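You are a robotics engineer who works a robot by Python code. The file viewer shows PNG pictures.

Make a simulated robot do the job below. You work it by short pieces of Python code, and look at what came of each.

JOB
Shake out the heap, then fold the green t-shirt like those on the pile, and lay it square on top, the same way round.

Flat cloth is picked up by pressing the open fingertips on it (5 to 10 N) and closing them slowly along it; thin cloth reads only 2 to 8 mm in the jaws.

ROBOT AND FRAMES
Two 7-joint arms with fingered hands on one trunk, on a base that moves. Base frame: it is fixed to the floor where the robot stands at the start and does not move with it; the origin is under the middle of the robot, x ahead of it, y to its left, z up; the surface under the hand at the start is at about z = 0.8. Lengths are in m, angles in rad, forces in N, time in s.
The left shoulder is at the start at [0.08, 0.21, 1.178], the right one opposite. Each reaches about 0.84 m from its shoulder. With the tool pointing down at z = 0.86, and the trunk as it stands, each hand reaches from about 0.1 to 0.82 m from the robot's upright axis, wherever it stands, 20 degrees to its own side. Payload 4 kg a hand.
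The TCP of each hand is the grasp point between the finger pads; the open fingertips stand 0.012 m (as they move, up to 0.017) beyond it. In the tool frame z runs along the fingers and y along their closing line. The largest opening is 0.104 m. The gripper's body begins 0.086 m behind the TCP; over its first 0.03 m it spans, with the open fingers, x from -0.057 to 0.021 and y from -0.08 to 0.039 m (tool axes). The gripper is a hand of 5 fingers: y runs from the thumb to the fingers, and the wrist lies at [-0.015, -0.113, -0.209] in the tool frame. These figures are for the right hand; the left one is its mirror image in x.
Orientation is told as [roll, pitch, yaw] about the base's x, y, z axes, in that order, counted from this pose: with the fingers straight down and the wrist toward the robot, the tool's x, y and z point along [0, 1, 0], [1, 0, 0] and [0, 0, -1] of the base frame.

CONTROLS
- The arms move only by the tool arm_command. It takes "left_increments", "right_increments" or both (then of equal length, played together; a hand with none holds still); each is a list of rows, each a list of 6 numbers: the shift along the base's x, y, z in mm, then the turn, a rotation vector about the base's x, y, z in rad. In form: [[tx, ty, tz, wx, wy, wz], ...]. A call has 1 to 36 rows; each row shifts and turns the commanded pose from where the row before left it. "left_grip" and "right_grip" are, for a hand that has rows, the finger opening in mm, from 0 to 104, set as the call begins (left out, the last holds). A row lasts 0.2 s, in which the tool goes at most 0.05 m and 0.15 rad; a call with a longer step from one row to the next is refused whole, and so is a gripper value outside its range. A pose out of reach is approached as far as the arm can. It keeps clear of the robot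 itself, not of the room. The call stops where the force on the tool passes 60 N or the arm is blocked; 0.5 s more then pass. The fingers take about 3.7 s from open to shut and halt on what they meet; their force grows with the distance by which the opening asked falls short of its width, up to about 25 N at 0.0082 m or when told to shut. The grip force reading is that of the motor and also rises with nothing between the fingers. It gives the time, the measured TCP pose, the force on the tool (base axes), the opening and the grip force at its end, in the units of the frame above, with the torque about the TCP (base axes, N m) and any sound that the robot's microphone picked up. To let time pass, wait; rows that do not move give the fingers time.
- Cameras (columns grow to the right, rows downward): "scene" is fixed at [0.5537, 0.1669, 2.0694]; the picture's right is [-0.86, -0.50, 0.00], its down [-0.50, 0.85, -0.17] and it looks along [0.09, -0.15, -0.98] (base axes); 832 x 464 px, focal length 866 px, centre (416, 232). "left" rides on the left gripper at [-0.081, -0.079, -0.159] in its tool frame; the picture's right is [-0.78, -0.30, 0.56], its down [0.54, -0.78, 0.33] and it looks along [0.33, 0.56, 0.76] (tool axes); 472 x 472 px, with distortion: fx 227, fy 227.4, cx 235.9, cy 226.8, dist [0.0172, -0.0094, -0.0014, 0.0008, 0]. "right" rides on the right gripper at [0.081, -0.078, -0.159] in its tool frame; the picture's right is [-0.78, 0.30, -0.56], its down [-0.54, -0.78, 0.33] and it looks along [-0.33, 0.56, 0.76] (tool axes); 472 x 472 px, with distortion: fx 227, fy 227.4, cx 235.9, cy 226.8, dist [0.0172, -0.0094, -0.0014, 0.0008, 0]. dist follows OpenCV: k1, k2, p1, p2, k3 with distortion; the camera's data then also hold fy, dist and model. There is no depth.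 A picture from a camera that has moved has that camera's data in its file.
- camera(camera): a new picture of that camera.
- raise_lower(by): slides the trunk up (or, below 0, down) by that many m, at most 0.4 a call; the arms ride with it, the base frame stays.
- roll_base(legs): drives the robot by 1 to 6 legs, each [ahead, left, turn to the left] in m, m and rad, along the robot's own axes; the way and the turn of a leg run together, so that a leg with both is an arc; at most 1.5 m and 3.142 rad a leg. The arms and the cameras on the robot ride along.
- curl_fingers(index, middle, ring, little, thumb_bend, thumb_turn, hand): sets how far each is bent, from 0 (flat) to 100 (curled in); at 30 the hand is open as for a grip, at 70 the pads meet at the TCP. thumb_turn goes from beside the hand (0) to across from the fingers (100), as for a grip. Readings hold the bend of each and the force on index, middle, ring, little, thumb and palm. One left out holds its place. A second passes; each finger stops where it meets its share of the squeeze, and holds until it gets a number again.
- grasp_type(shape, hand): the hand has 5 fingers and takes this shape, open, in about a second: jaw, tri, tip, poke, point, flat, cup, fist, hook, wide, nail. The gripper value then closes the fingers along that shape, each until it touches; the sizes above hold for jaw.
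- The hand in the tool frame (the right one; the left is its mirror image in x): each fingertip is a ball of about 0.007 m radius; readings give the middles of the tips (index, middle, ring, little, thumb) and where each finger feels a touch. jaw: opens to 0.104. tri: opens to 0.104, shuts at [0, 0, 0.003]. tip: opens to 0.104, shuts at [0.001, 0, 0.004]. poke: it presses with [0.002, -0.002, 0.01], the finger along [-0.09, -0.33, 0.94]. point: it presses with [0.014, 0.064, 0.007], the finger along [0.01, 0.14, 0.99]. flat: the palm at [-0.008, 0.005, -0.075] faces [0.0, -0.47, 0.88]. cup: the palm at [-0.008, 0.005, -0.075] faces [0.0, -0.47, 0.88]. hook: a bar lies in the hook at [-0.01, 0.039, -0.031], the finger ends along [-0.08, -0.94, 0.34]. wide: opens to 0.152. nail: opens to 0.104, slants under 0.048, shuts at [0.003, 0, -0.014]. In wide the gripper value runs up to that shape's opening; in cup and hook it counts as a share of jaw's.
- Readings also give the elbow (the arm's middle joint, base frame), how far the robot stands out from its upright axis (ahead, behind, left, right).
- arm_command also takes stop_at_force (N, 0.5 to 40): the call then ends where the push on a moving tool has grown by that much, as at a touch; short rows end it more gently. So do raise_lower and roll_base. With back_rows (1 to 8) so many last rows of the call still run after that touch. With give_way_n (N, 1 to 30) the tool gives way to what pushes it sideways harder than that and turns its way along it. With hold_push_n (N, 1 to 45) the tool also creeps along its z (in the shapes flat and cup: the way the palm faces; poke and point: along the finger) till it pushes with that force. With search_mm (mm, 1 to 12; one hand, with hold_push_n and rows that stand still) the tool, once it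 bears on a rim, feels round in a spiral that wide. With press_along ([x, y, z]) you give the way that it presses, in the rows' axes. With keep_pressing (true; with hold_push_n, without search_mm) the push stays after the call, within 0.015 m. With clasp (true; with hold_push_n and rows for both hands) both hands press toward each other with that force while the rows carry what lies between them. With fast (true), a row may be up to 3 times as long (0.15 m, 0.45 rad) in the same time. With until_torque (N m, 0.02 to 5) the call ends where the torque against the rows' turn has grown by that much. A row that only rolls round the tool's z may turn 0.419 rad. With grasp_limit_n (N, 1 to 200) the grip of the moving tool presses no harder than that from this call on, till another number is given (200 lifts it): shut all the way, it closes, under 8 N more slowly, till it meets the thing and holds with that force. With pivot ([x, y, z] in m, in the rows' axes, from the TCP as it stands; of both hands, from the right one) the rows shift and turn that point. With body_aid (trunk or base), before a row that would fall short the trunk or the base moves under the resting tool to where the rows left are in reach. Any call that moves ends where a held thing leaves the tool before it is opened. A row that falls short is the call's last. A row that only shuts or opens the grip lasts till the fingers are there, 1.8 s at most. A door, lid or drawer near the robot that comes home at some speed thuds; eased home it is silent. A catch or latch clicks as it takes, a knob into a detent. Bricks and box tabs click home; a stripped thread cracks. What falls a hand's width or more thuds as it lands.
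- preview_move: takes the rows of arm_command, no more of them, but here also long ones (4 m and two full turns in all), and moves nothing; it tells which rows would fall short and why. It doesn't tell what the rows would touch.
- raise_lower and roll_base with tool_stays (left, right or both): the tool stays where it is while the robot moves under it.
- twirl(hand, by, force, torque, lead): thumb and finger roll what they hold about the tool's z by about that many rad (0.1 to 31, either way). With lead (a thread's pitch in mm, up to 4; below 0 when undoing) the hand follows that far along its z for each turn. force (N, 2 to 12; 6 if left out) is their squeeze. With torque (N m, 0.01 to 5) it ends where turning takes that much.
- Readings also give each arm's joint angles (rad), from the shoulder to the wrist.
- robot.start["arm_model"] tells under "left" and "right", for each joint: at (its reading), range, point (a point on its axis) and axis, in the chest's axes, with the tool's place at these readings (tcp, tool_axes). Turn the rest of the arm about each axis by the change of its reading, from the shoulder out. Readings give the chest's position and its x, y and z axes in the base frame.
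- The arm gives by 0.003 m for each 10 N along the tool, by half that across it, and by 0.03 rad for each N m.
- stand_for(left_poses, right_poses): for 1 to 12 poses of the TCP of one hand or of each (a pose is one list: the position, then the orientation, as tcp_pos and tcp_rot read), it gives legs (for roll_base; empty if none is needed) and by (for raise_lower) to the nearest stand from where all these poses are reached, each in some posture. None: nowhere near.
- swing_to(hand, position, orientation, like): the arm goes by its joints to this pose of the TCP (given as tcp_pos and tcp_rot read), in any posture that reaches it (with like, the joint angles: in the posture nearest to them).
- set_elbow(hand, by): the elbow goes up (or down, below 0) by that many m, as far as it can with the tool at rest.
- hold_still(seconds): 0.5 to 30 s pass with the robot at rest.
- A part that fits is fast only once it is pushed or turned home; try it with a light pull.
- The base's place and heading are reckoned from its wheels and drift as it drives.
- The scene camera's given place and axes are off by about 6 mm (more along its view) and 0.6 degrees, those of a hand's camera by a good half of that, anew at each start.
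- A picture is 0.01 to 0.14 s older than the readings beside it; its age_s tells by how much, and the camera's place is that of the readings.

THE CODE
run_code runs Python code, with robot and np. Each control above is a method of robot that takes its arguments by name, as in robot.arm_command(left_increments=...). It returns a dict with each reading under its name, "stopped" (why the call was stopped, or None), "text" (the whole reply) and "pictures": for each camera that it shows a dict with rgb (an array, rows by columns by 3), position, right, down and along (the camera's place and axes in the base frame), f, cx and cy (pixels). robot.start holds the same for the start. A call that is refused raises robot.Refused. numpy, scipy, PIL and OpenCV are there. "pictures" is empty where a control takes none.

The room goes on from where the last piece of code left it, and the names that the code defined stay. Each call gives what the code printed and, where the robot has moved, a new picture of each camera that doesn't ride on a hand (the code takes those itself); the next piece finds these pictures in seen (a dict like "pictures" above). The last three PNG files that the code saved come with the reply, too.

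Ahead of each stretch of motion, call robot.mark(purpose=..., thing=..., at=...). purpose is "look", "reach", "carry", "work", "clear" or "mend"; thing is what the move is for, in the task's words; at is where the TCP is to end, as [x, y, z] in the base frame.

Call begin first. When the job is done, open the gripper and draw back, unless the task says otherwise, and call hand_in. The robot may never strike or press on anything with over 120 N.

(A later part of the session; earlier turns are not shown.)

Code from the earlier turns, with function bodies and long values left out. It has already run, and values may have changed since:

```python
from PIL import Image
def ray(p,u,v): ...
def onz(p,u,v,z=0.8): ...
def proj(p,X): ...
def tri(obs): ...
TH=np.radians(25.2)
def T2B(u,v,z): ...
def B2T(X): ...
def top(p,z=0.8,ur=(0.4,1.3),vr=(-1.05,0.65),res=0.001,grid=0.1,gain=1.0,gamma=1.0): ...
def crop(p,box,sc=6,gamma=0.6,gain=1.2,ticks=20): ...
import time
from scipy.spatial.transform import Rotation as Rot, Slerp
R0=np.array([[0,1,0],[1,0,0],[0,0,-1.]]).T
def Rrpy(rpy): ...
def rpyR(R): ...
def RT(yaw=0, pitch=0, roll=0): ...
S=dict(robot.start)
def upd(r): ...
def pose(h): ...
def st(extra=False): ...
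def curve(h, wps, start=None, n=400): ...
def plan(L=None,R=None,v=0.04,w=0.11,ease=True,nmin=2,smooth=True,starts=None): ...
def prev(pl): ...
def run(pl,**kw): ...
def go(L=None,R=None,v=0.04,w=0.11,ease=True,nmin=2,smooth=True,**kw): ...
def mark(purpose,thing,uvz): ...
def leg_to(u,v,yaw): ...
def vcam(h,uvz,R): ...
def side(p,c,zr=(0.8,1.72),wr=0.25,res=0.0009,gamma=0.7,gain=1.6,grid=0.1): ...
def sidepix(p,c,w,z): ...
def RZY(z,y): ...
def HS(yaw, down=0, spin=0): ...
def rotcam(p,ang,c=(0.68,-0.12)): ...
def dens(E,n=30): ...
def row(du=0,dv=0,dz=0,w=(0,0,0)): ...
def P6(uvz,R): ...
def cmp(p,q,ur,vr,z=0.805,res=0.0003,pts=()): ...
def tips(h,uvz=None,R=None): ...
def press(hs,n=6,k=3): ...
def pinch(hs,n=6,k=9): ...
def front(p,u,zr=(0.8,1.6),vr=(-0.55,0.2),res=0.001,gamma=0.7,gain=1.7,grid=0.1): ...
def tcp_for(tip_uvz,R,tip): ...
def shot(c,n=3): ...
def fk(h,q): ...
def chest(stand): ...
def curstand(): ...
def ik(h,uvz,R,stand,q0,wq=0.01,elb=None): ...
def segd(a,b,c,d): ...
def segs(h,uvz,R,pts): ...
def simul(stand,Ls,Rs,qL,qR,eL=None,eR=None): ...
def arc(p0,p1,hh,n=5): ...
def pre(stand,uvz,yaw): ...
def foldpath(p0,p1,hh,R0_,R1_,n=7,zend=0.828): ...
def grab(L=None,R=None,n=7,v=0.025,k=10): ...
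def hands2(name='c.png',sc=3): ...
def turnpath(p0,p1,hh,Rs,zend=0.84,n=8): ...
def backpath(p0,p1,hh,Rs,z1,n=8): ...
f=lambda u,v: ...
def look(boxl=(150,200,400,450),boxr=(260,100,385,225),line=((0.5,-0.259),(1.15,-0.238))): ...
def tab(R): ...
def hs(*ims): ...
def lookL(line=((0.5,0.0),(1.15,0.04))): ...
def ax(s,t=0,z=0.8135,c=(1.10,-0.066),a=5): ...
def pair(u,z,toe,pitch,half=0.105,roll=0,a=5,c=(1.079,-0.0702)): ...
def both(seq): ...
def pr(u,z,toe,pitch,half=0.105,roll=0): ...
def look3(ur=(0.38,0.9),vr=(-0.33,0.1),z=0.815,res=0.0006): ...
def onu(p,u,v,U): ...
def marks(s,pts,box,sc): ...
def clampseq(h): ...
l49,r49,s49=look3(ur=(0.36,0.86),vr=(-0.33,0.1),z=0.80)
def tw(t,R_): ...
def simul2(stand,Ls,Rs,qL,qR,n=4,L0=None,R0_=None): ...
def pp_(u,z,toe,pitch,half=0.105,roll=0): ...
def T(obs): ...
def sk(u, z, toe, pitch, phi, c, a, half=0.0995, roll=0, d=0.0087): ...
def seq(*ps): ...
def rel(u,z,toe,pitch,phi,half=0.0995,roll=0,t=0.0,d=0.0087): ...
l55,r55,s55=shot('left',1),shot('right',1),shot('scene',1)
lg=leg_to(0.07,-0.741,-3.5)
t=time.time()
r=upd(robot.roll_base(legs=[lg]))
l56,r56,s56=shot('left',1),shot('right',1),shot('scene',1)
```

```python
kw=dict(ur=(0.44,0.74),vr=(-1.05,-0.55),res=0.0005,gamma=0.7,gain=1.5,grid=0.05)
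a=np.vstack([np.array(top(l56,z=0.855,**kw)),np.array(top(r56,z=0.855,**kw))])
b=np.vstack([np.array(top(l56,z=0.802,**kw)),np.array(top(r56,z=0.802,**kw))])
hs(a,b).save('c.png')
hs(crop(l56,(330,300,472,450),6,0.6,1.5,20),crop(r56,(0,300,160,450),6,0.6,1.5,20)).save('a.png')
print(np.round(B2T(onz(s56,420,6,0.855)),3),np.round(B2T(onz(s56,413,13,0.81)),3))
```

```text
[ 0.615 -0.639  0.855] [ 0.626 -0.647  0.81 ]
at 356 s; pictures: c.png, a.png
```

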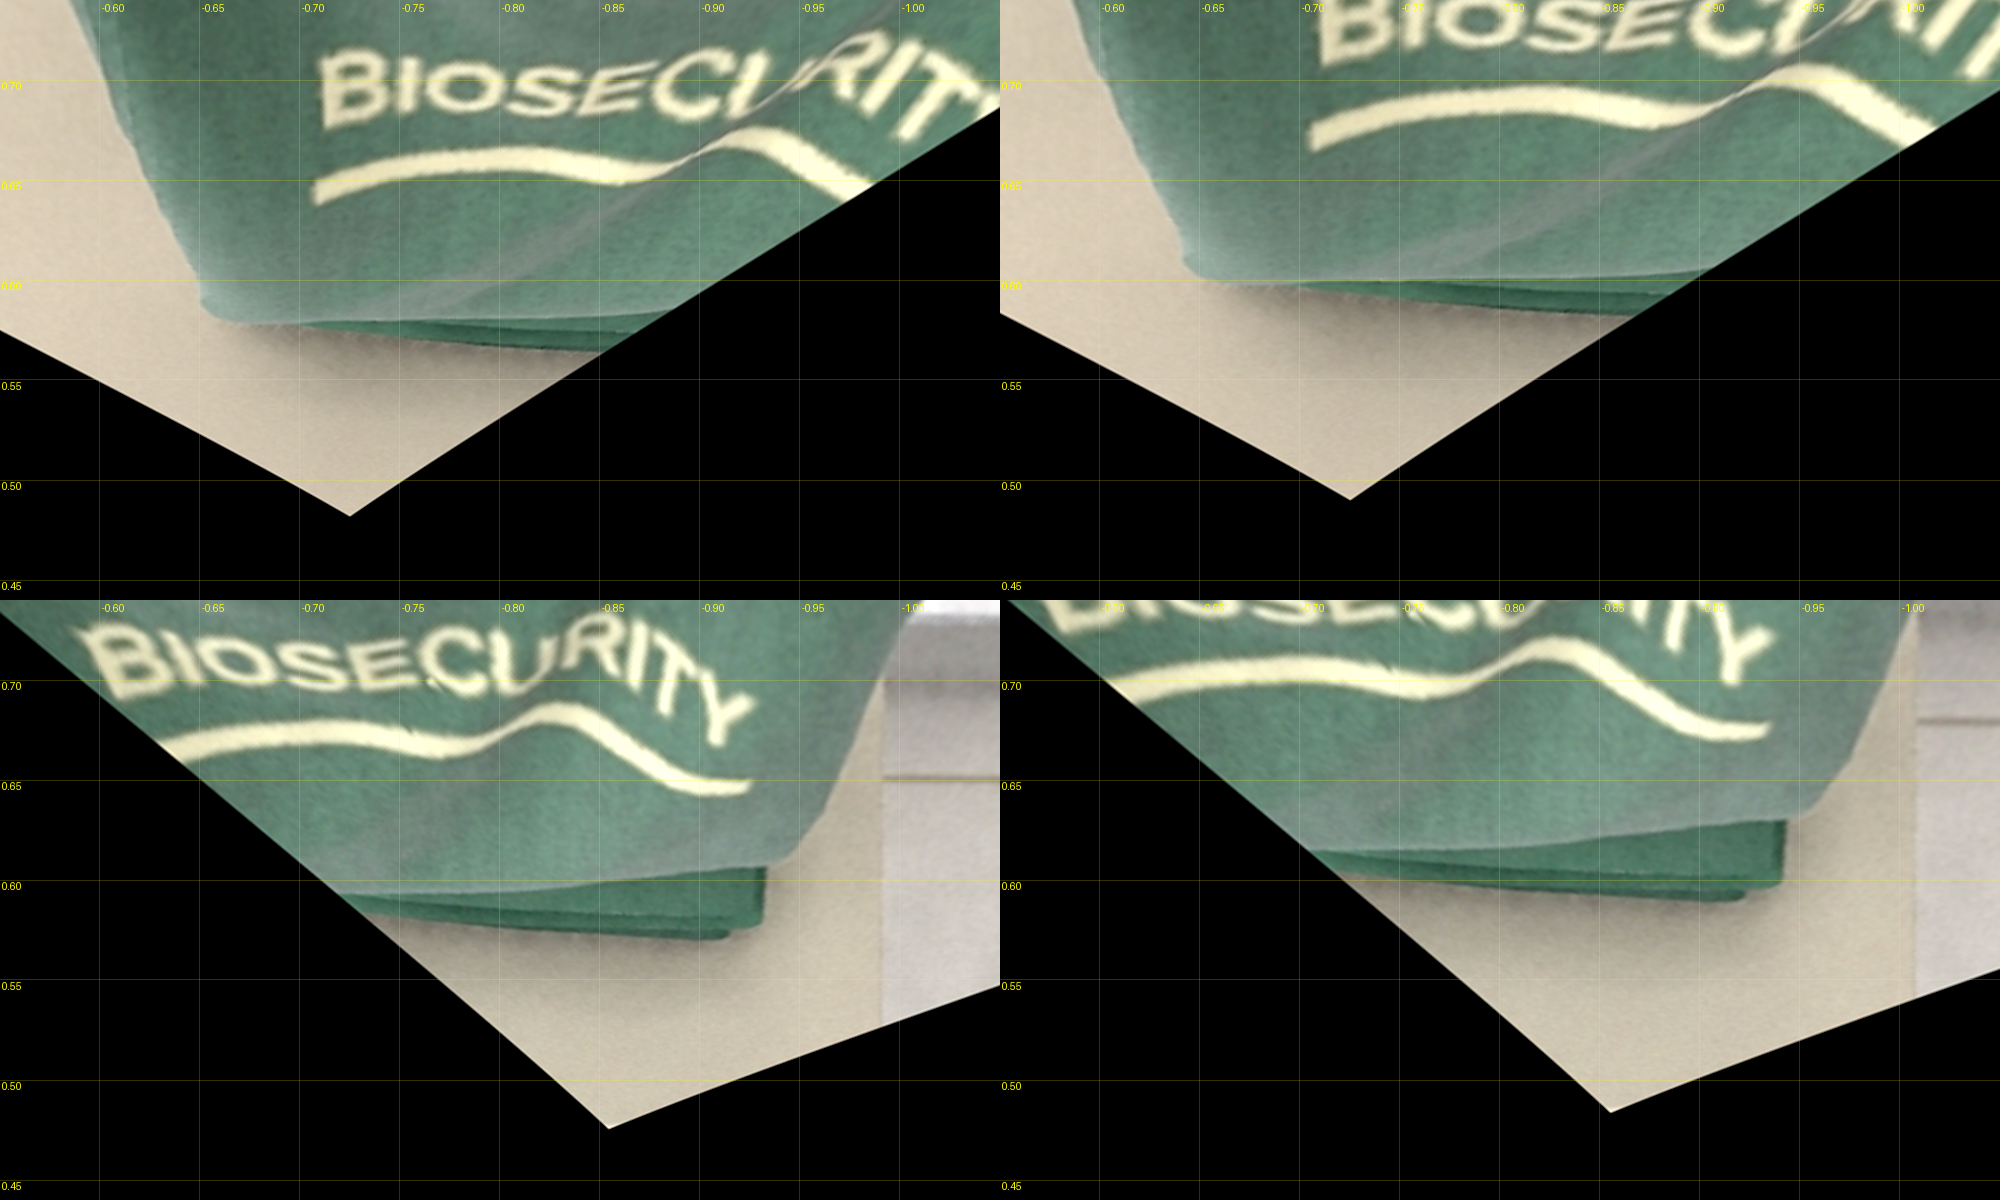

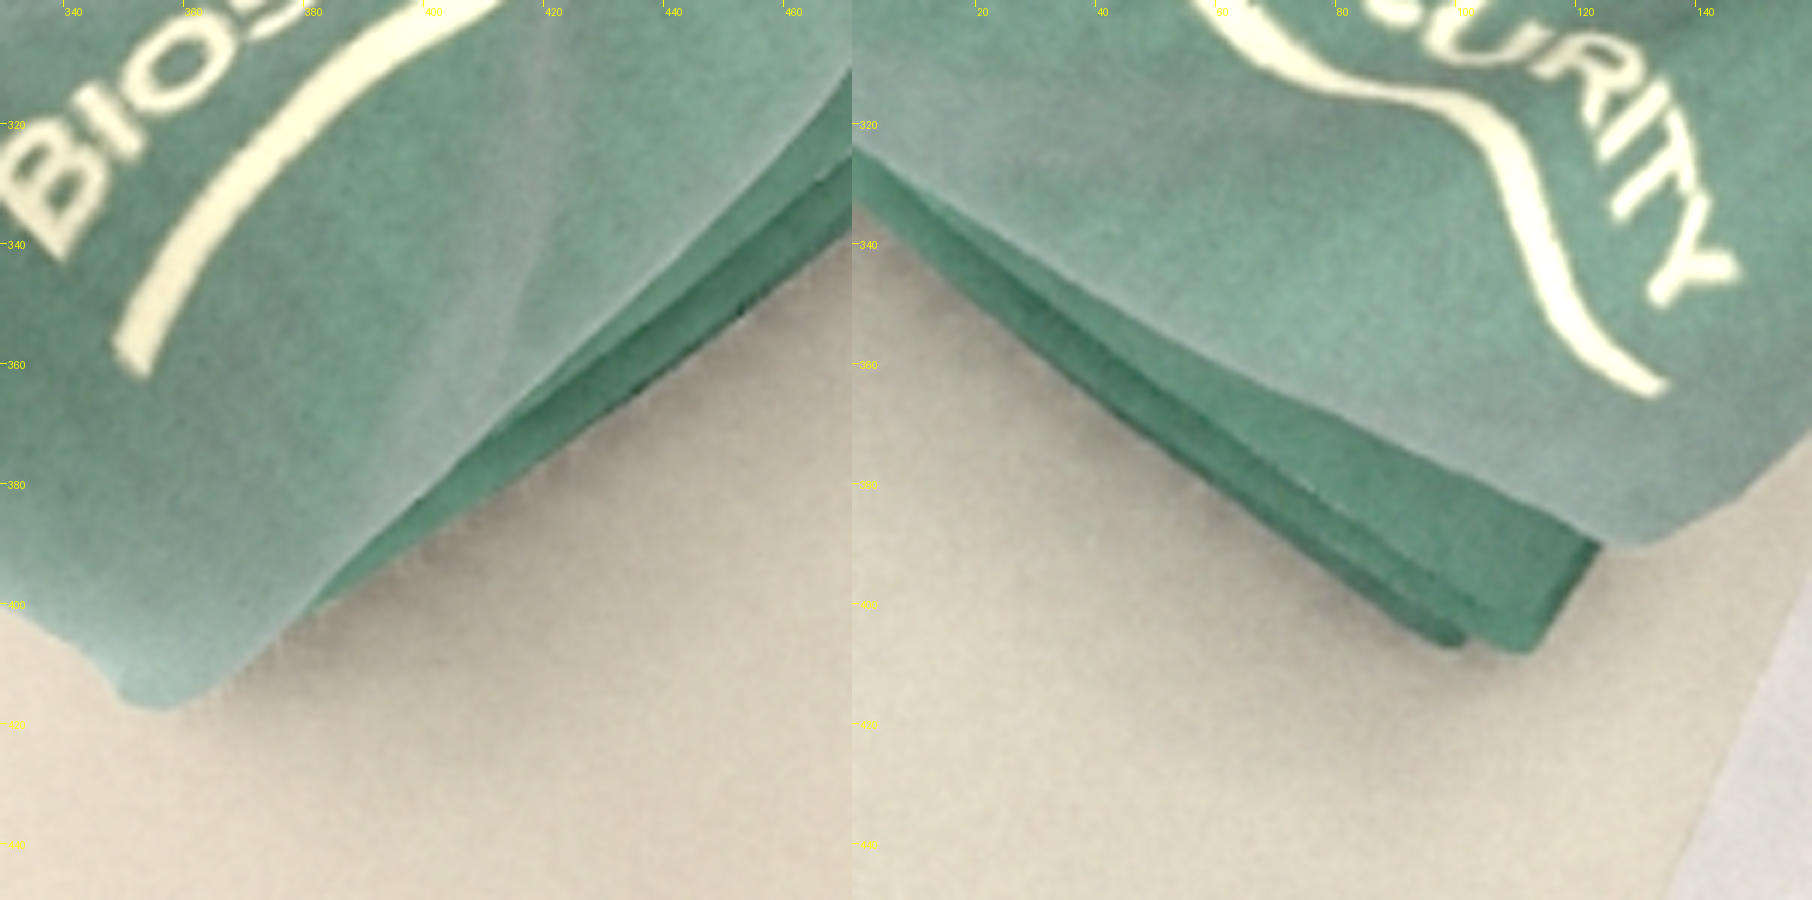

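```python
CP=(0.582,-0.800)
def pk(u,z,toe,pitch,phi,t=0.0,half=0.103,roll=0,d=0.0075,tw_=0):
    c=ax((u-CP[0])/np.cos(np.radians(3.5)),t,0,CP,-3.5)
    return sk(c[0],z,(toe,toe),pitch,phi,c[:2],-3.5+tw_,half,roll,d)
path=[pk(0.560,1.155,16,27,90,t=0.006,half=0.101,tw_=-4),pk(0.600,1.135,16,24,95,t=0.006,tw_=-2),pk(0.660,1.108,15,17,100,t=0.004),pk(0.720,1.052,15,9,115,t=0.003,roll=2)]
Ls,Rs=seq(*path)
simul2(curstand(),Ls,Rs,np.array(S['left_joint angles']),np.array(S['right_joint angles']))
pl=plan(L=Ls,R=Rs,v=0.016,w=0.06); r=prev(pl)
if 'every row' in r['text']:
    mark('carry','folded green t-shirt, onto the pile',Rs[-1][0])
    r=run(pl); st(True)
    l57,r57,s57=shot('left',1),shot('right',1),shot('scene',3)
    hs(crop(l57,(0,0,472,472),2,0.7,1.5,50),crop(r57,(0,0,472,472),2,0.7,1.5,50)).save('c.png')
    crop(s57,(280,0,480,60),7,0.6,1.6,20).save('a.png')
```

```text
L [ 0.9  1.4 -1.4  2.2  0.7 -1.1  1. ] 0.0 [ 0.34 -0.31  1.21] | R [-0.1  0.6 -0.1  2.2  0.  -1.8  0.1] 0.0 [ 0.3  -0.97  1.  ] gap 0.13
 L [ 0.9  1.4 -1.4  2.   0.7 -1.1  1. ] 0.0 [ 0.36 -0.33  1.21] | R [-0.1  0.7 -0.1  2.1  0.1 -1.6  0. ] 0.0 [ 0.3  -0.97  1.01] gap 0.13
 L [ 0.7  1.5 -1.4  1.8  0.8 -1.1  0.9] 0.0 [ 0.39 -0.36  1.22] | R [-0.1  0.8 -0.1  1.7  0.2 -1.6 -0. ] 0.0 [ 0.33 -0.98  1.03] gap 0.11
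 L [ 0.6  1.4 -1.5  1.4  1.  -1.   0.7] 0.0 [ 0.41 -0.4   1.21] | R [-0.1  0.9 -0.1  1.4  0.2 -1.4 -0.1] 0.0 [ 0.35 -0.98  1.05] gap 0.11
PREVIEW every row is in reach
left fingertips at the last pose, as now bent (base frame): [[0.966, -0.332, 1.043], [0.963, -0.319, 1.042], [0.954, -0.303, 1.044], [0.95, -0.287, 1.057], [0.95, -0.332, 1.044]]
right fingertips at the last pose, as now bent (base frame): [[1.039, -0.505, 1.055], [1.05, -0.523, 1.054], [1.055, -0.54, 1.057], [1.062, -0.553, 1.069], [1.028, -0.52, 1.054]]
rows 18 wall 81.4 | 
t 359.7 stopped None base [ 0.07  -0.762] -3.8 chest z 1.2563
  left UVZ [ 0.7233 -0.7049  1.0451] yaw,pitch,roll [-18.3   9.2  -1.9] F [-0.8 -1.7  0.7] gap 0.0029 gf 25.0 [0.0, 0.1, 0.0, 0.0, 0.0, 0.1] elb [ 0.41 -0.39  1.21]
    q [0.581, 1.417, -1.466, 1.41, 0.941, -0.965, 0.702] tips [[-0.003, 0.0118, 0.0037], [0.0094, 0.0089, 0.0051], [0.0272, 0.0037, 0.0012], [0.0435, 0.0032, -0.0121], [-0.0023, -0.0051, 0.0007]]
  right UVZ [ 0.7168 -0.9106  1.0579] yaw,pitch,roll [11.5  9.1  1.9] F [ 1.8  0.7 -1.8] gap 0.0 gf 24.6 [0.0, 0.0, 0.1, 0.0, 0.0, 0.0] elb [ 0.35 -0.98  1.05]
    q [-0.056, 0.867, -0.077, 1.37, 0.187, -1.433, -0.079] tips [[0.0098, 0.0099, 0.005], [-0.0121, 0.0085, 0.0048], [-0.0276, 0.0029, 0.0009], [-0.0418, 0.0014, -0.0122], [0.0039, -0.0081, 0.0026]]
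at 361 s; pictures: scene, c.png, a.png
```

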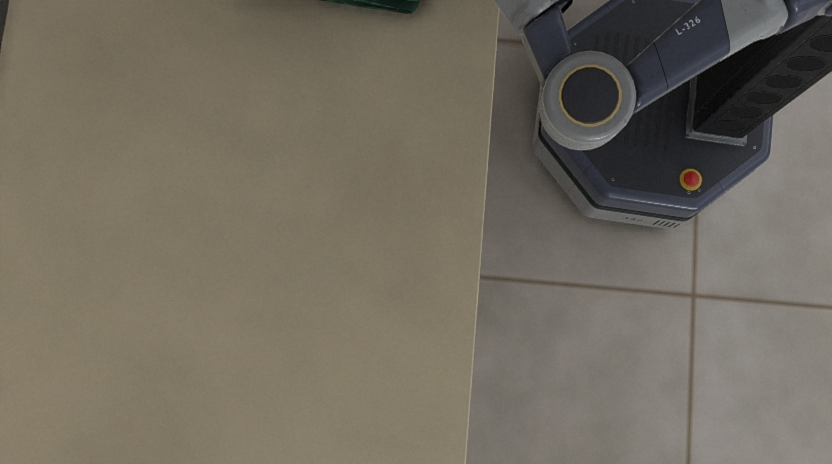

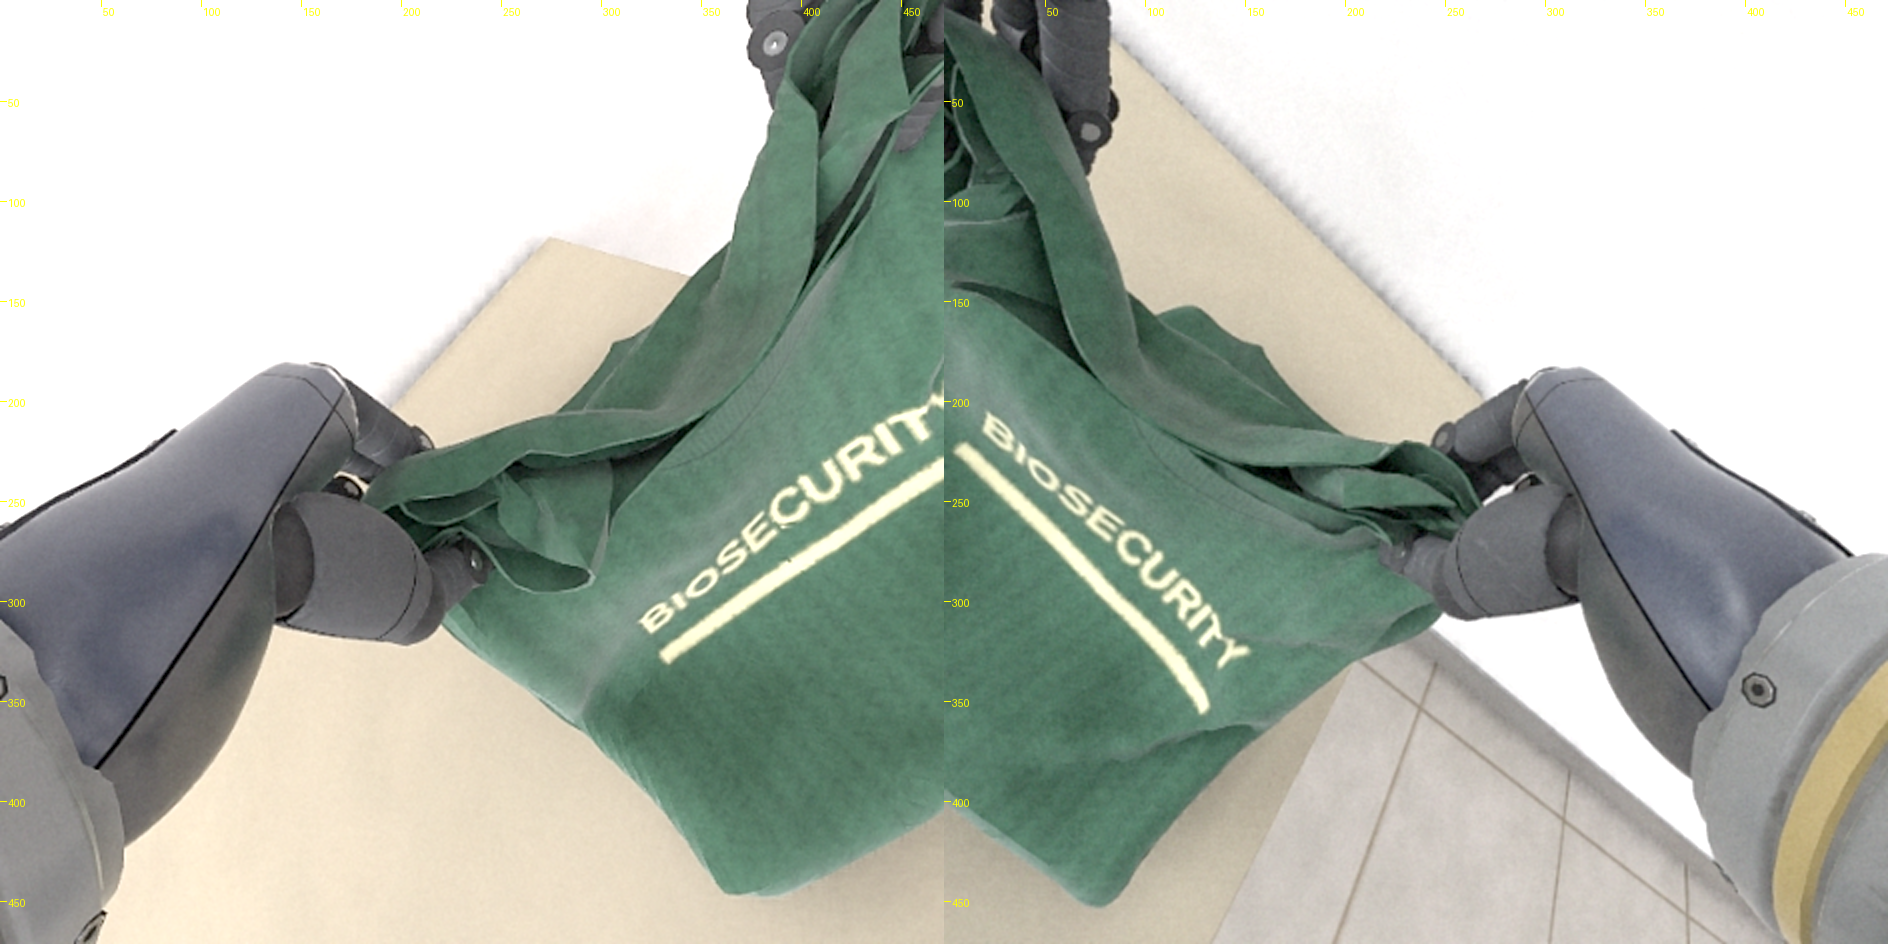

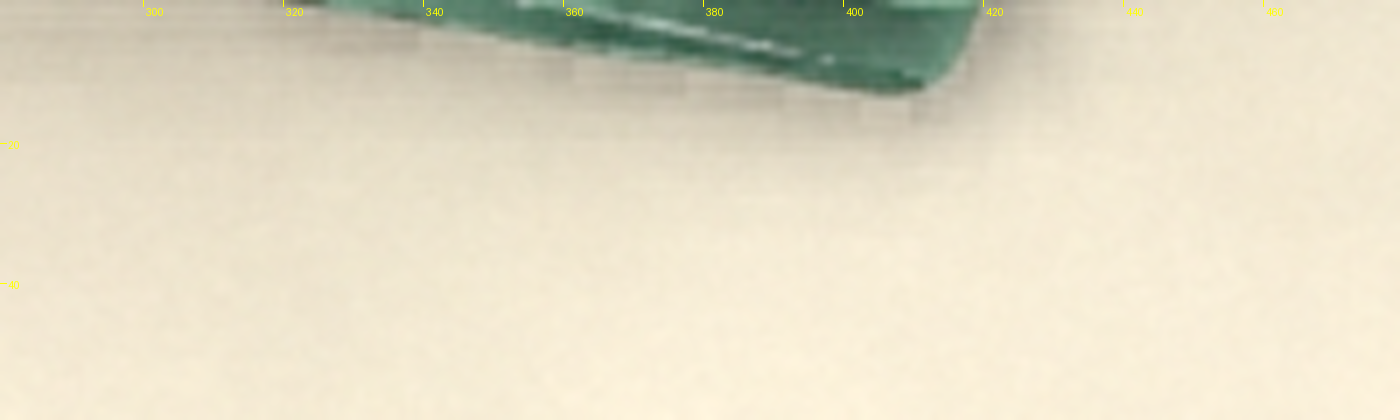

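```python
kw=dict(ur=(0.52,1.0),vr=(-1.03,-0.58),res=0.0005,gamma=0.7,gain=1.5,grid=0.05)
hs(top(l57,z=0.865,**kw),top(r57,z=0.865,**kw)).save('c.png')
Image.fromarray(np.vstack([np.array(crop(s49,(300,0,450,30),9,0.6,1.6,20)),np.array(crop(s57,(300,0,450,30),9,0.6,1.6,20))])).save('a.png')
for c,p in (('l',l57),('r',r57)): print(c,np.round(B2T(p['position']),3))
```

```text
l [ 0.602 -0.745  1.192]
r [ 0.601 -0.857  1.204]
at 361 s; pictures: c.png, a.png
```

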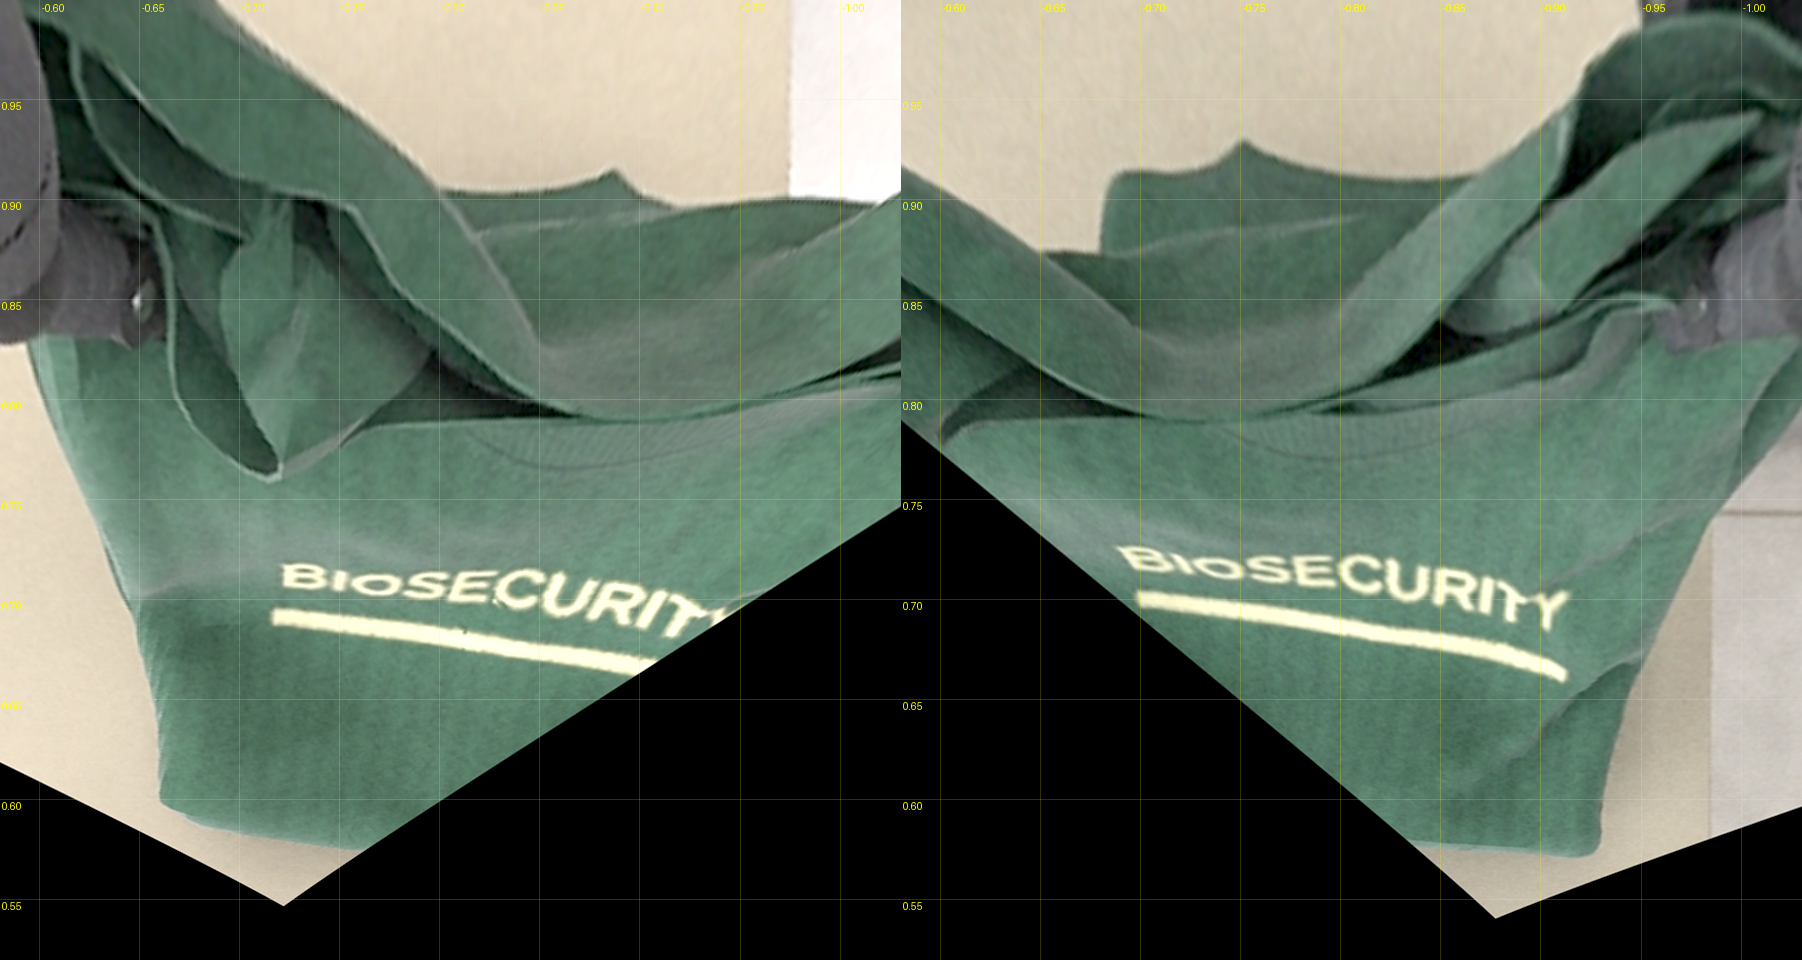

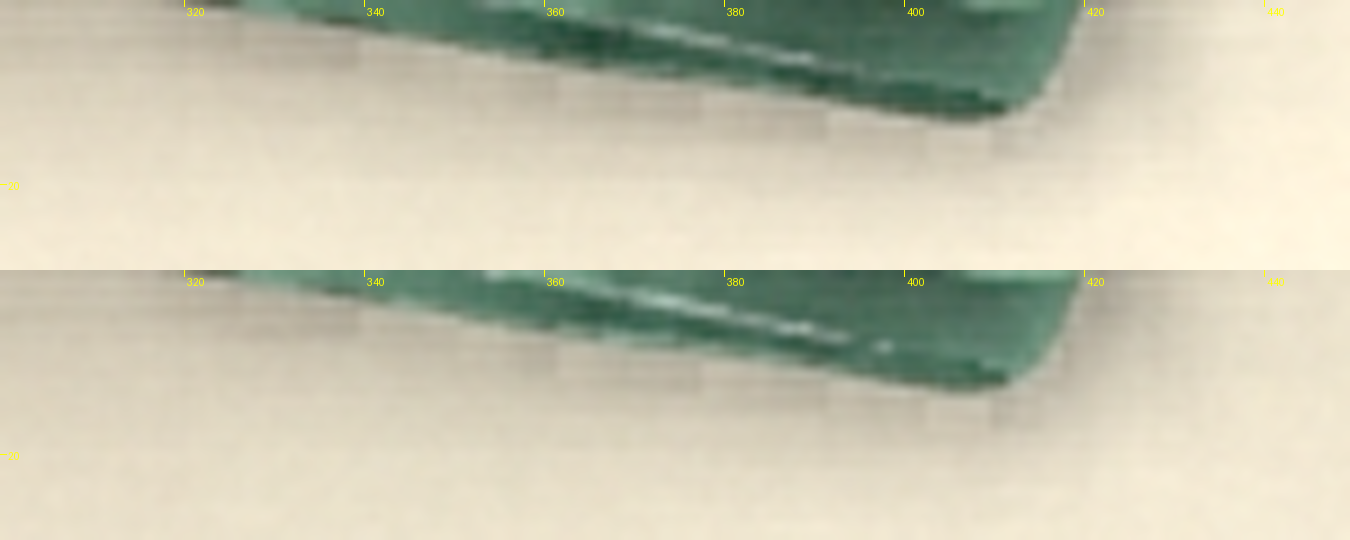

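```python
def Rf(h,pitch,a=-3.5,toe0=None,toe=0):
    t0=toe0 if toe0 is not None else (17 if h=='left' else 14); sg=-1 if h=='left' else 1
    return (Rot.from_euler('z',TH+np.radians(a+sg*toe))*Rot.from_euler('y',-np.radians(pitch-72))*Rot.from_euler('z',np.radians(sg*t0))*Rot.from_euler('y',-np.radians(72))).as_matrix()@R0
def pf(u,z,pitch,phi,t=0.0015,half=0.103,toe=0,d=0.0075):
    a,b=pk(u,z,0,pitch,phi,t=t,half=half,d=d); return (a[0],Rf('left',pitch,toe=toe)),(b[0],Rf('right',pitch,toe=toe))
cur=((B2T(pose('left')[0]),pose('left')[1]),(B2T(pose('right')[0]),pose('right')[1]))
path=[cur,pf(0.785,0.99,-5,130,toe=4),pf(0.835,0.935,-20,150),pf(0.868,0.895,-32,175),pf(0.90,0.89,-28,180),pf(0.94,0.89,-15,180)]
Ls,Rs=seq(*path)
for stand in [(0.24,-0.745,-4,1.256),(0.28,-0.72,-8,1.256),(0.30,-0.715,-9,1.256),(0.28,-0.72,-8,1.2)]:
    print(stand); simul2(stand,Ls,Rs,np.array(S['left_joint angles']),np.array(S['right_joint angles']))
print(S['text'][-900:])
```

```text
(0.24, -0.745, -4, 1.256)
 L [ 0.7  1.3 -1.5  2.   0.7 -1.3  1.1] 0.0 [ 0.55 -0.34  1.19] | R [-0.   0.5 -0.1  2.   0.2 -1.8 -0.1] 0.0 [ 0.43 -0.97  0.98] gap 0.11
 L [ 0.7  1.2 -1.5  1.6  1.  -1.1  0.9] 0.0 [ 0.55 -0.36  1.15] | R [-0.   0.6  0.   1.6  0.3 -1.7  0. ] 0.0 [ 0.47 -0.97  1.01] gap 0.15
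 L [ 0.4  1.2 -1.4  1.1  1.2 -1.1  0.7] 0.0 [ 0.59 -0.42  1.15] | R [-0.   0.9  0.   1.   0.2 -1.6  0.1] 0.0 [ 0.52 -0.97  1.05] gap 0.14
 L [ 0.1  1.3 -1.3  0.4  1.4 -1.2  0.3] 0.0 [ 0.61 -0.5   1.16] | R [-0.   1.2  0.   0.2  0.2 -1.4  0. ] 0.0 [ 0.58 -0.97  1.14] gap 0.14
 L [ 0.   1.3 -1.3  0.2  1.5 -1.2  0.2] 0.0 [ 0.62 -0.54  1.17] | R [-0.   1.3  0.   0.1  0.2 -1.2  0. ] 0.005 [ 0.58 -0.98  1.16] gap 0.14
 L [ 0.1  1.3 -1.3  0.3  1.4 -0.9  0.2] 0.0 [ 0.61 -0.52  1.16] | R [-0.   1.3  0.   0.1  0.3 -1.  -0.1] 0.003 [ 0.58 -0.98  1.15] gap 0.14
(0.28, -0.72, -8, 1.256)
 L [ 0.7  1.3 -1.6  2.2  0.6 -1.4  1.3] 0.0 [ 0.61 -0.34  1.18] | R [ 0.   0.5 -0.1  2.1  0.3 -1.8 -0.1] 0.0 [ 0.44 -0.96  0.98] gap 0.11
 L [ 0.8  1.2 -1.5  1.8  0.9 -1.2  1. ] 0.0 [ 0.59 -0.34  1.14] | R [-0.   0.6  0.   1.7  0.3 -1.7  0. ] 0.0 [ 0.48 -0.96  1.  ] gap 0.15
 L [ 0.6  1.2 -1.5  1.3  1.1 -1.2  0.9] 0.0 [ 0.62 -0.39  1.14] | R [-0.   0.8 -0.   1.2  0.2 -1.7  0.1] 0.0 [ 0.53 -0.96  1.03] gap 0.14
 L [ 0.4  1.2 -1.4  0.9  1.3 -1.2  0.6] 0.0 [ 0.65 -0.44  1.14] | R [-0.   1.1 -0.   0.5  0.2 -1.5  0. ] 0.0 [ 0.58 -0.96  1.09] gap 0.14
 L [ 0.3  1.2 -1.4  0.7  1.3 -1.2  0.5] 0.0 [ 0.66 -0.46  1.14] | R [-0.   1.2 -0.   0.3  0.3 -1.3 -0. ] 0.0 [ 0.59 -0.96  1.12] gap 0.14
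 L [ 0.3  1.2 -1.4  0.8  1.2 -1.   0.6] 0.0 [ 0.65 -0.45  1.14] | R [-0.   1.1 -0.   0.4  0.3 -1.2 -0.1] 0.0 [ 0.58 -0.96  1.1 ] gap 0.14
(0.3, -0.715, -9, 1.256)
 L [ 0.7  1.3 -1.6  2.3  0.6 -1.5  1.3] 0.0 [ 0.64 -0.35  1.18] | R [ 0.   0.4 -0.1  2.2  0.3 -1.8 -0.1] 0.0 [ 0.45 -0.95  0.98] gap 0.11
 L [ 0.8  1.2 -1.5  1.9  0.8 -1.2  1.1] 0.0 [ 0.61 -0.33  1.14] | R [-0.   0.6 -0.   1.7  0.3 -1.8  0. ] 0.0 [ 0.48 -0.96  0.99] gap 0.15
 L [ 0.6  1.2 -1.5  1.4  1.1 -1.2  0.9] 0.0 [ 0.64 -0.37  1.13] | R [-0.   0.7 -0.   1.2  0.3 -1.7  0.1] 0.0 [ 0.53 -0.96  1.02] gap 0.14
 L [ 0.4  1.2 -1.4  1.   1.3 -1.2  0.7] 0.0 [ 0.67 -0.42  1.13] | R [-0.   1.  -0.   0.7  0.3 -1.6  0. ] 0.0 [ 0.58 -0.96  1.08] gap 0.14
 L [ 0.4  1.2 -1.4  0.9  1.3 -1.2  0.6] 0.0 [ 0.67 -0.44  1.14] | R [-0.   1.1 -0.   0.5  0.3 -1.4  0. ] 0.0 [ 0.59 -0.96  1.09] gap 0.14
 L [ 0.4  1.2 -1.4  0.9  1.2 -1.   0.7] 0.0 [ 0.67 -0.43  1.13] | R [-0.   1.  -0.   0.6  0.3 -1.2 -0. ] 0.0 [ 0.58 -0.96  1.08] gap 0.14
(0.28, -0.72, -8, 1.2)
 L [ 0.7  1.5 -1.4  2.2  0.9 -1.5  1.3] 0.0 [ 0.63 -0.34  1.18] | R [ 0.2  0.7 -0.3  2.1  0.4 -2.   0.1] 0.0 [ 0.49 -1.01  0.96] gap 0.11
 L [ 0.8  1.3 -1.4  1.8  1.  -1.2  1.1] 0.0 [ 0.61 -0.34  1.12] | R [ 0.2  0.7 -0.3  1.7  0.5 -1.8  0.2] 0.0 [ 0.51 -1.    0.97] gap 0.15
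 L [ 0.6  1.3 -1.4  1.4  1.2 -1.3  0.9] 0.0 [ 0.63 -0.38  1.11] | R [ 0.1  0.9 -0.3  1.2  0.4 -1.7  0.2] 0.0 [ 0.54 -1.    1.  ] gap 0.14
 L [ 0.4  1.3 -1.3  0.9  1.4 -1.3  0.7] 0.0 [ 0.66 -0.43  1.11] | R [ 0.   1.1 -0.3  0.6  0.5 -1.6  0.1] 0.0 [ 0.58 -0.99  1.05] gap 0.14
 L [ 0.3  1.3 -1.3  0.8  1.4 -1.3  0.6] 0.0 [ 0.66 -0.45  1.11] | R [ 0.   1.2 -0.3  0.5  0.5 -1.5  0.1] 0.0 [ 0.6  -0.99  1.07] gap 0.14
 L [ 0.4  1.3 -1.4  0.9  1.2 -1.1  0.6] 0.0 [ 0.66 -0.44  1.11] | R [ 0.   1.1 -0.3  0.6  0.5 -1.3  0. ] 0.0 [ 0.59 -0.99  1.06] gap 0.14
0.159, 0.64]
right_contact_force: [1.3, 1.4, -1.8]
right_torque: [-0.04, -0.09, 0.1]
right_finger_gap: 0.0
right_grip_force: 24.6
right_shape: jaw
right_bend: [66.0, 68.0, 71.0, 72.0, 70.0, 100.0]
right_finger forces: [0.0, 0.0, 0.1, 0.0, 0.0, 0.0]
right_fingertips: [[0.0098, 0.0099, 0.005], [-0.0121, 0.0085, 0.0048], [-0.0276, 0.0029, 0.0009], [-0.0418, 0.0014, -0.0122], [0.0039, -0.0081, 0.0026]]
right_joint angles: [-0.056, 0.867, -0.077, 1.37, 0.187, -1.433, -0.079]
right_elbow: [0.736, -0.738, 1.047]
left joints allow a turn about the tool's z of: [1.745, -2.094]
right joints allow a turn about the tool's z of: [2.094, -1.571]
trunk travel left (down, up): [-0.631, 0.209]
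robot x, y, heading: [0.3877, -0.6599, 0.374]
stands out: [0.7, 0.27, 0.46, 0.28]
chest position: [0.3918, -0.6566, 1.2563]
chest axes: [[0.9326, 0.3608, -0.0035], [-0.3608, 0.9327, -0.0004], [0.0031, 0.0017, 1.0]]
at 361 s; pictures: none, as the robot has not moved
```

```python
lg=leg_to(0.285,-0.712,-8); print(lg)
mark('carry','folded green t-shirt, onto the pile (step closer)',tuple(B2T(pose('right')[0])))
t=time.time(); r=upd(robot.roll_base(legs=[lg],tool_stays='both')); print(round(time.time()-t),r['text'][:200]); st(True)
l58,r58=shot('left',1),shot('right',1)
kw=dict(ur=(0.52,1.0),vr=(-1.03,-0.58),res=0.0005,gamma=0.7,gain=1.5,grid=0.05)
hs(top(l58,z=0.865,**kw),top(r58,z=0.865,**kw)).save('c.png')
```

```text
[0.20893880698025624, 0.07198630922901236, -0.07380336865697534]
112 clock: 365.6
left_tcp_pos: [0.9522, -0.3296, 1.0453]
left_tcp_rot: [-0.031, -0.161, 0.122]
left_contact_force: [0.5, 0.0, -1.0]
left_torque: [-0.05, -0.05, -0.2]
left_finger_gap: 0.0029
left_grip_forc
t 365.6 stopped None base [ 0.285 -0.714] -7.8 chest z 1.2555
  left UVZ [ 0.7212 -0.7037  1.0453] yaw,pitch,roll [-18.2   9.2  -1.8] F [ 0.5 -0.2 -1. ] gap 0.0029 gf 25.0 [0.1, 0.1, 0.0, 0.0, 0.1, 0.1] elb [ 0.63 -0.34  1.2 ]
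    q [0.7, 1.367, -1.574, 2.222, 0.627, -1.463, 1.339] tips [[-0.003, 0.0118, 0.0037], [0.0094, 0.0089, 0.0051], [0.0272, 0.0037, 0.0012], [0.0435, 0.0032, -0.0121], [-0.0023, -0.0051, 0.0007]]
  right UVZ [ 0.716  -0.9101  1.0584] yaw,pitch,roll [11.6  9.   2. ] F [ 1.1  0.6 -0.8] gap 0.0 gf 25.0 [0.1, 0.0, 0.0, 0.1, 0.0, 0.0] elb [ 0.44 -0.95  0.98]
    q [0.023, 0.45, -0.049, 2.175, 0.283, -1.836, -0.117] tips [[0.0098, 0.0099, 0.005], [-0.0121, 0.0085, 0.0048], [-0.0276, 0.0029, 0.0009], [-0.0418, 0.0014, -0.0122], [0.0039, -0.0081, 0.0026]]
at 366 s; pictures: scene, c.png
```

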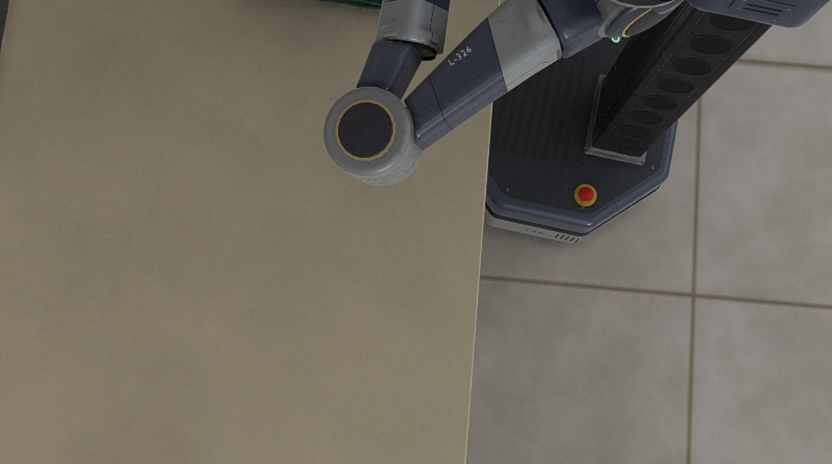

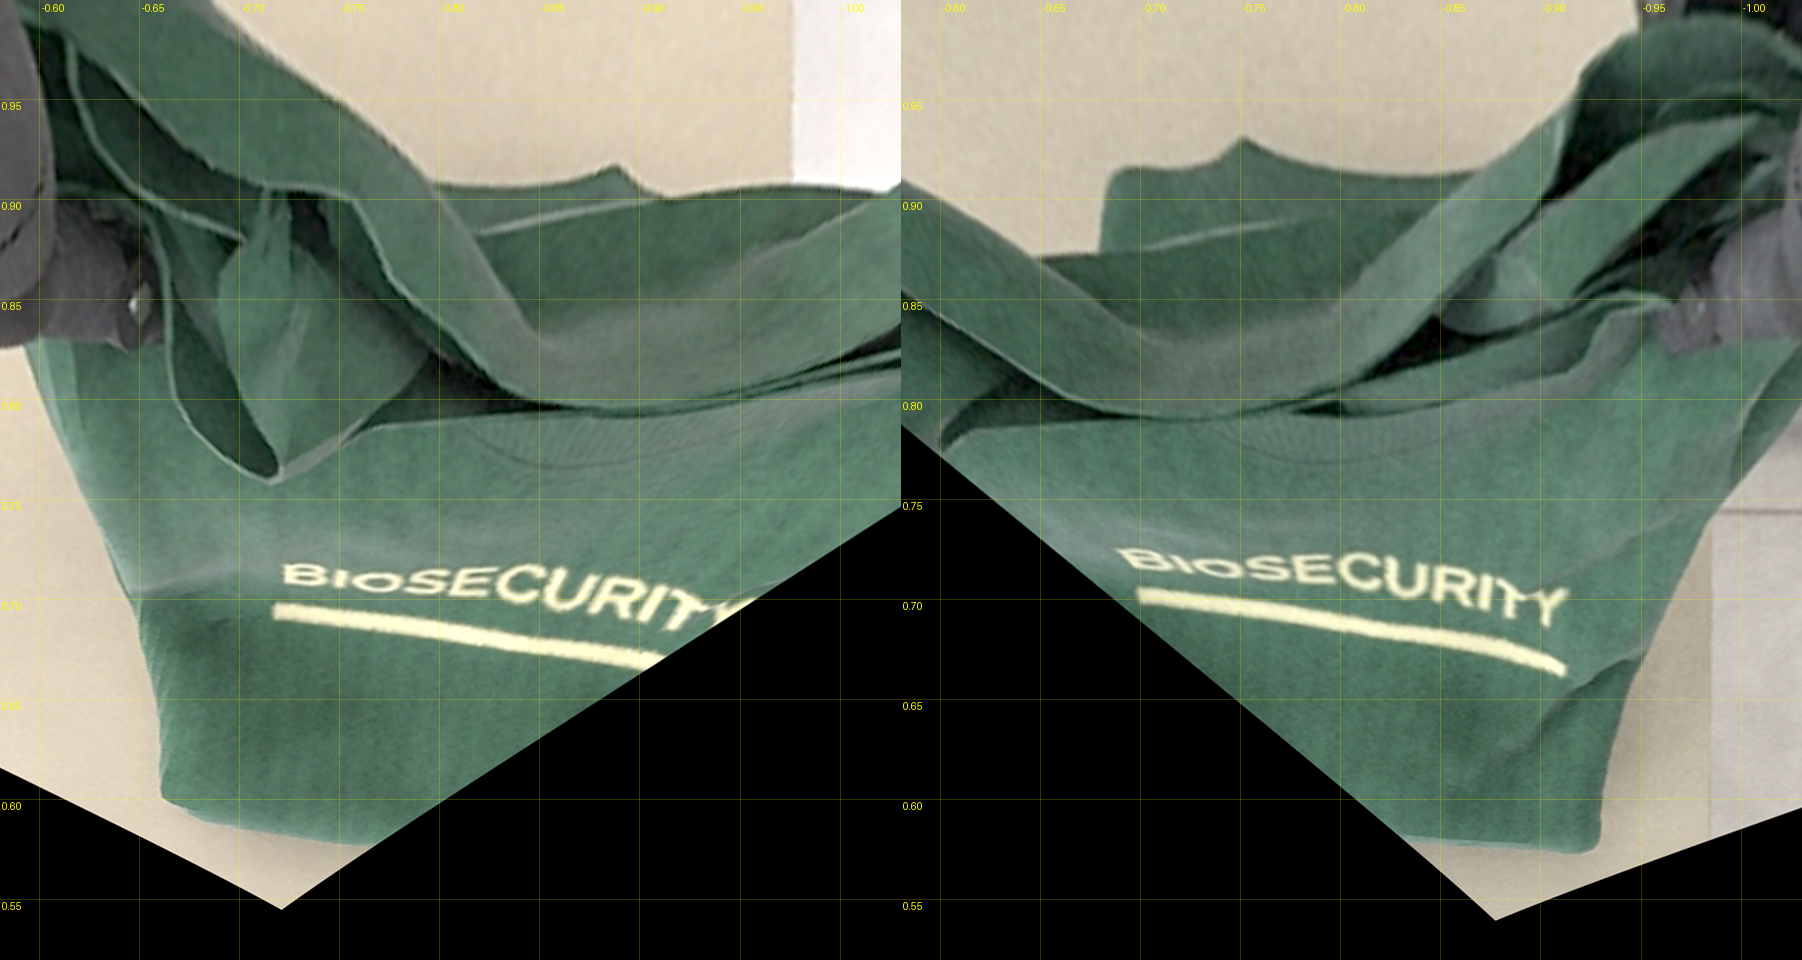

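```python
CP=(0.584,-0.800)
path=[pf(0.785,0.99,-5,130,toe=5),pf(0.842,0.925,-23,155)]
Ls,Rs=seq(*path)
pl=plan(L=Ls,R=Rs,v=0.018,w=0.07); r=prev(pl)
if 'every row' in r['text']:
    mark('carry','folded green t-shirt, onto the pile',Rs[-1][0])
    r=run(pl); st(True)
    l59,r59=shot('left',1),shot('right',1)
    hs(crop(l59,(0,0,472,472),2,0.7,1.5,50),crop(r59,(0,0,472,472),2,0.7,1.5,50)).save('a.png')
    hs(top(l59,z=0.875,**kw),top(r59,z=0.875,**kw)).save('c.png')
```

```text
PREVIEW every row is in reach
left fingertips at the last pose, as now bent (base frame): [[1.074, -0.287, 0.915], [1.067, -0.276, 0.911], [1.056, -0.261, 0.912], [1.054, -0.242, 0.918], [1.06, -0.289, 0.923]]
right fingertips at the last pose, as now bent (base frame): [[1.156, -0.458, 0.922], [1.162, -0.479, 0.917], [1.164, -0.496, 0.919], [1.174, -0.51, 0.928], [1.144, -0.471, 0.929]]
rows 12 wall 54.9 | 
t 371.6 stopped None base [ 0.285 -0.714] -7.8 chest z 1.2552
  left UVZ [ 0.8411 -0.7114  0.9213] yaw,pitch,roll [ -9.2 -22.2 -18.4] F [-2.1  1.6 -0.7] gap 0.0029 gf 24.8 [0.1, 0.1, 0.0, 0.0, 0.0, 0.0] elb [ 0.64 -0.38  1.15]
    q [0.555, 1.206, -1.496, 1.299, 1.211, -1.161, 0.873] tips [[-0.003, 0.0118, 0.0037], [0.0094, 0.0089, 0.0051], [0.0272, 0.0037, 0.0012], [0.0435, 0.0032, -0.0121], [-0.0023, -0.0051, 0.0007]]
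  right UVZ [ 0.8426 -0.9175  0.9275] yaw,pitch,roll [  1.  -22.3  15. ] F [-1.3  0.2  0.3] gap 0.0 gf 25.6 [0.0, 0.1, 0.1, 0.1, 0.0, 0.0] elb [ 0.54 -0.96  1.03]
    q [-0.019, 0.815, -0.012, 1.103, 0.253, -1.667, 0.058] tips [[0.0098, 0.0099, 0.005], [-0.0121, 0.0085, 0.0048], [-0.0276, 0.0029, 0.0009], [-0.0418, 0.0014, -0.0122], [0.0026, -0.0078, 0.0029]]
at 372 s; pictures: scene, a.png, c.png
```

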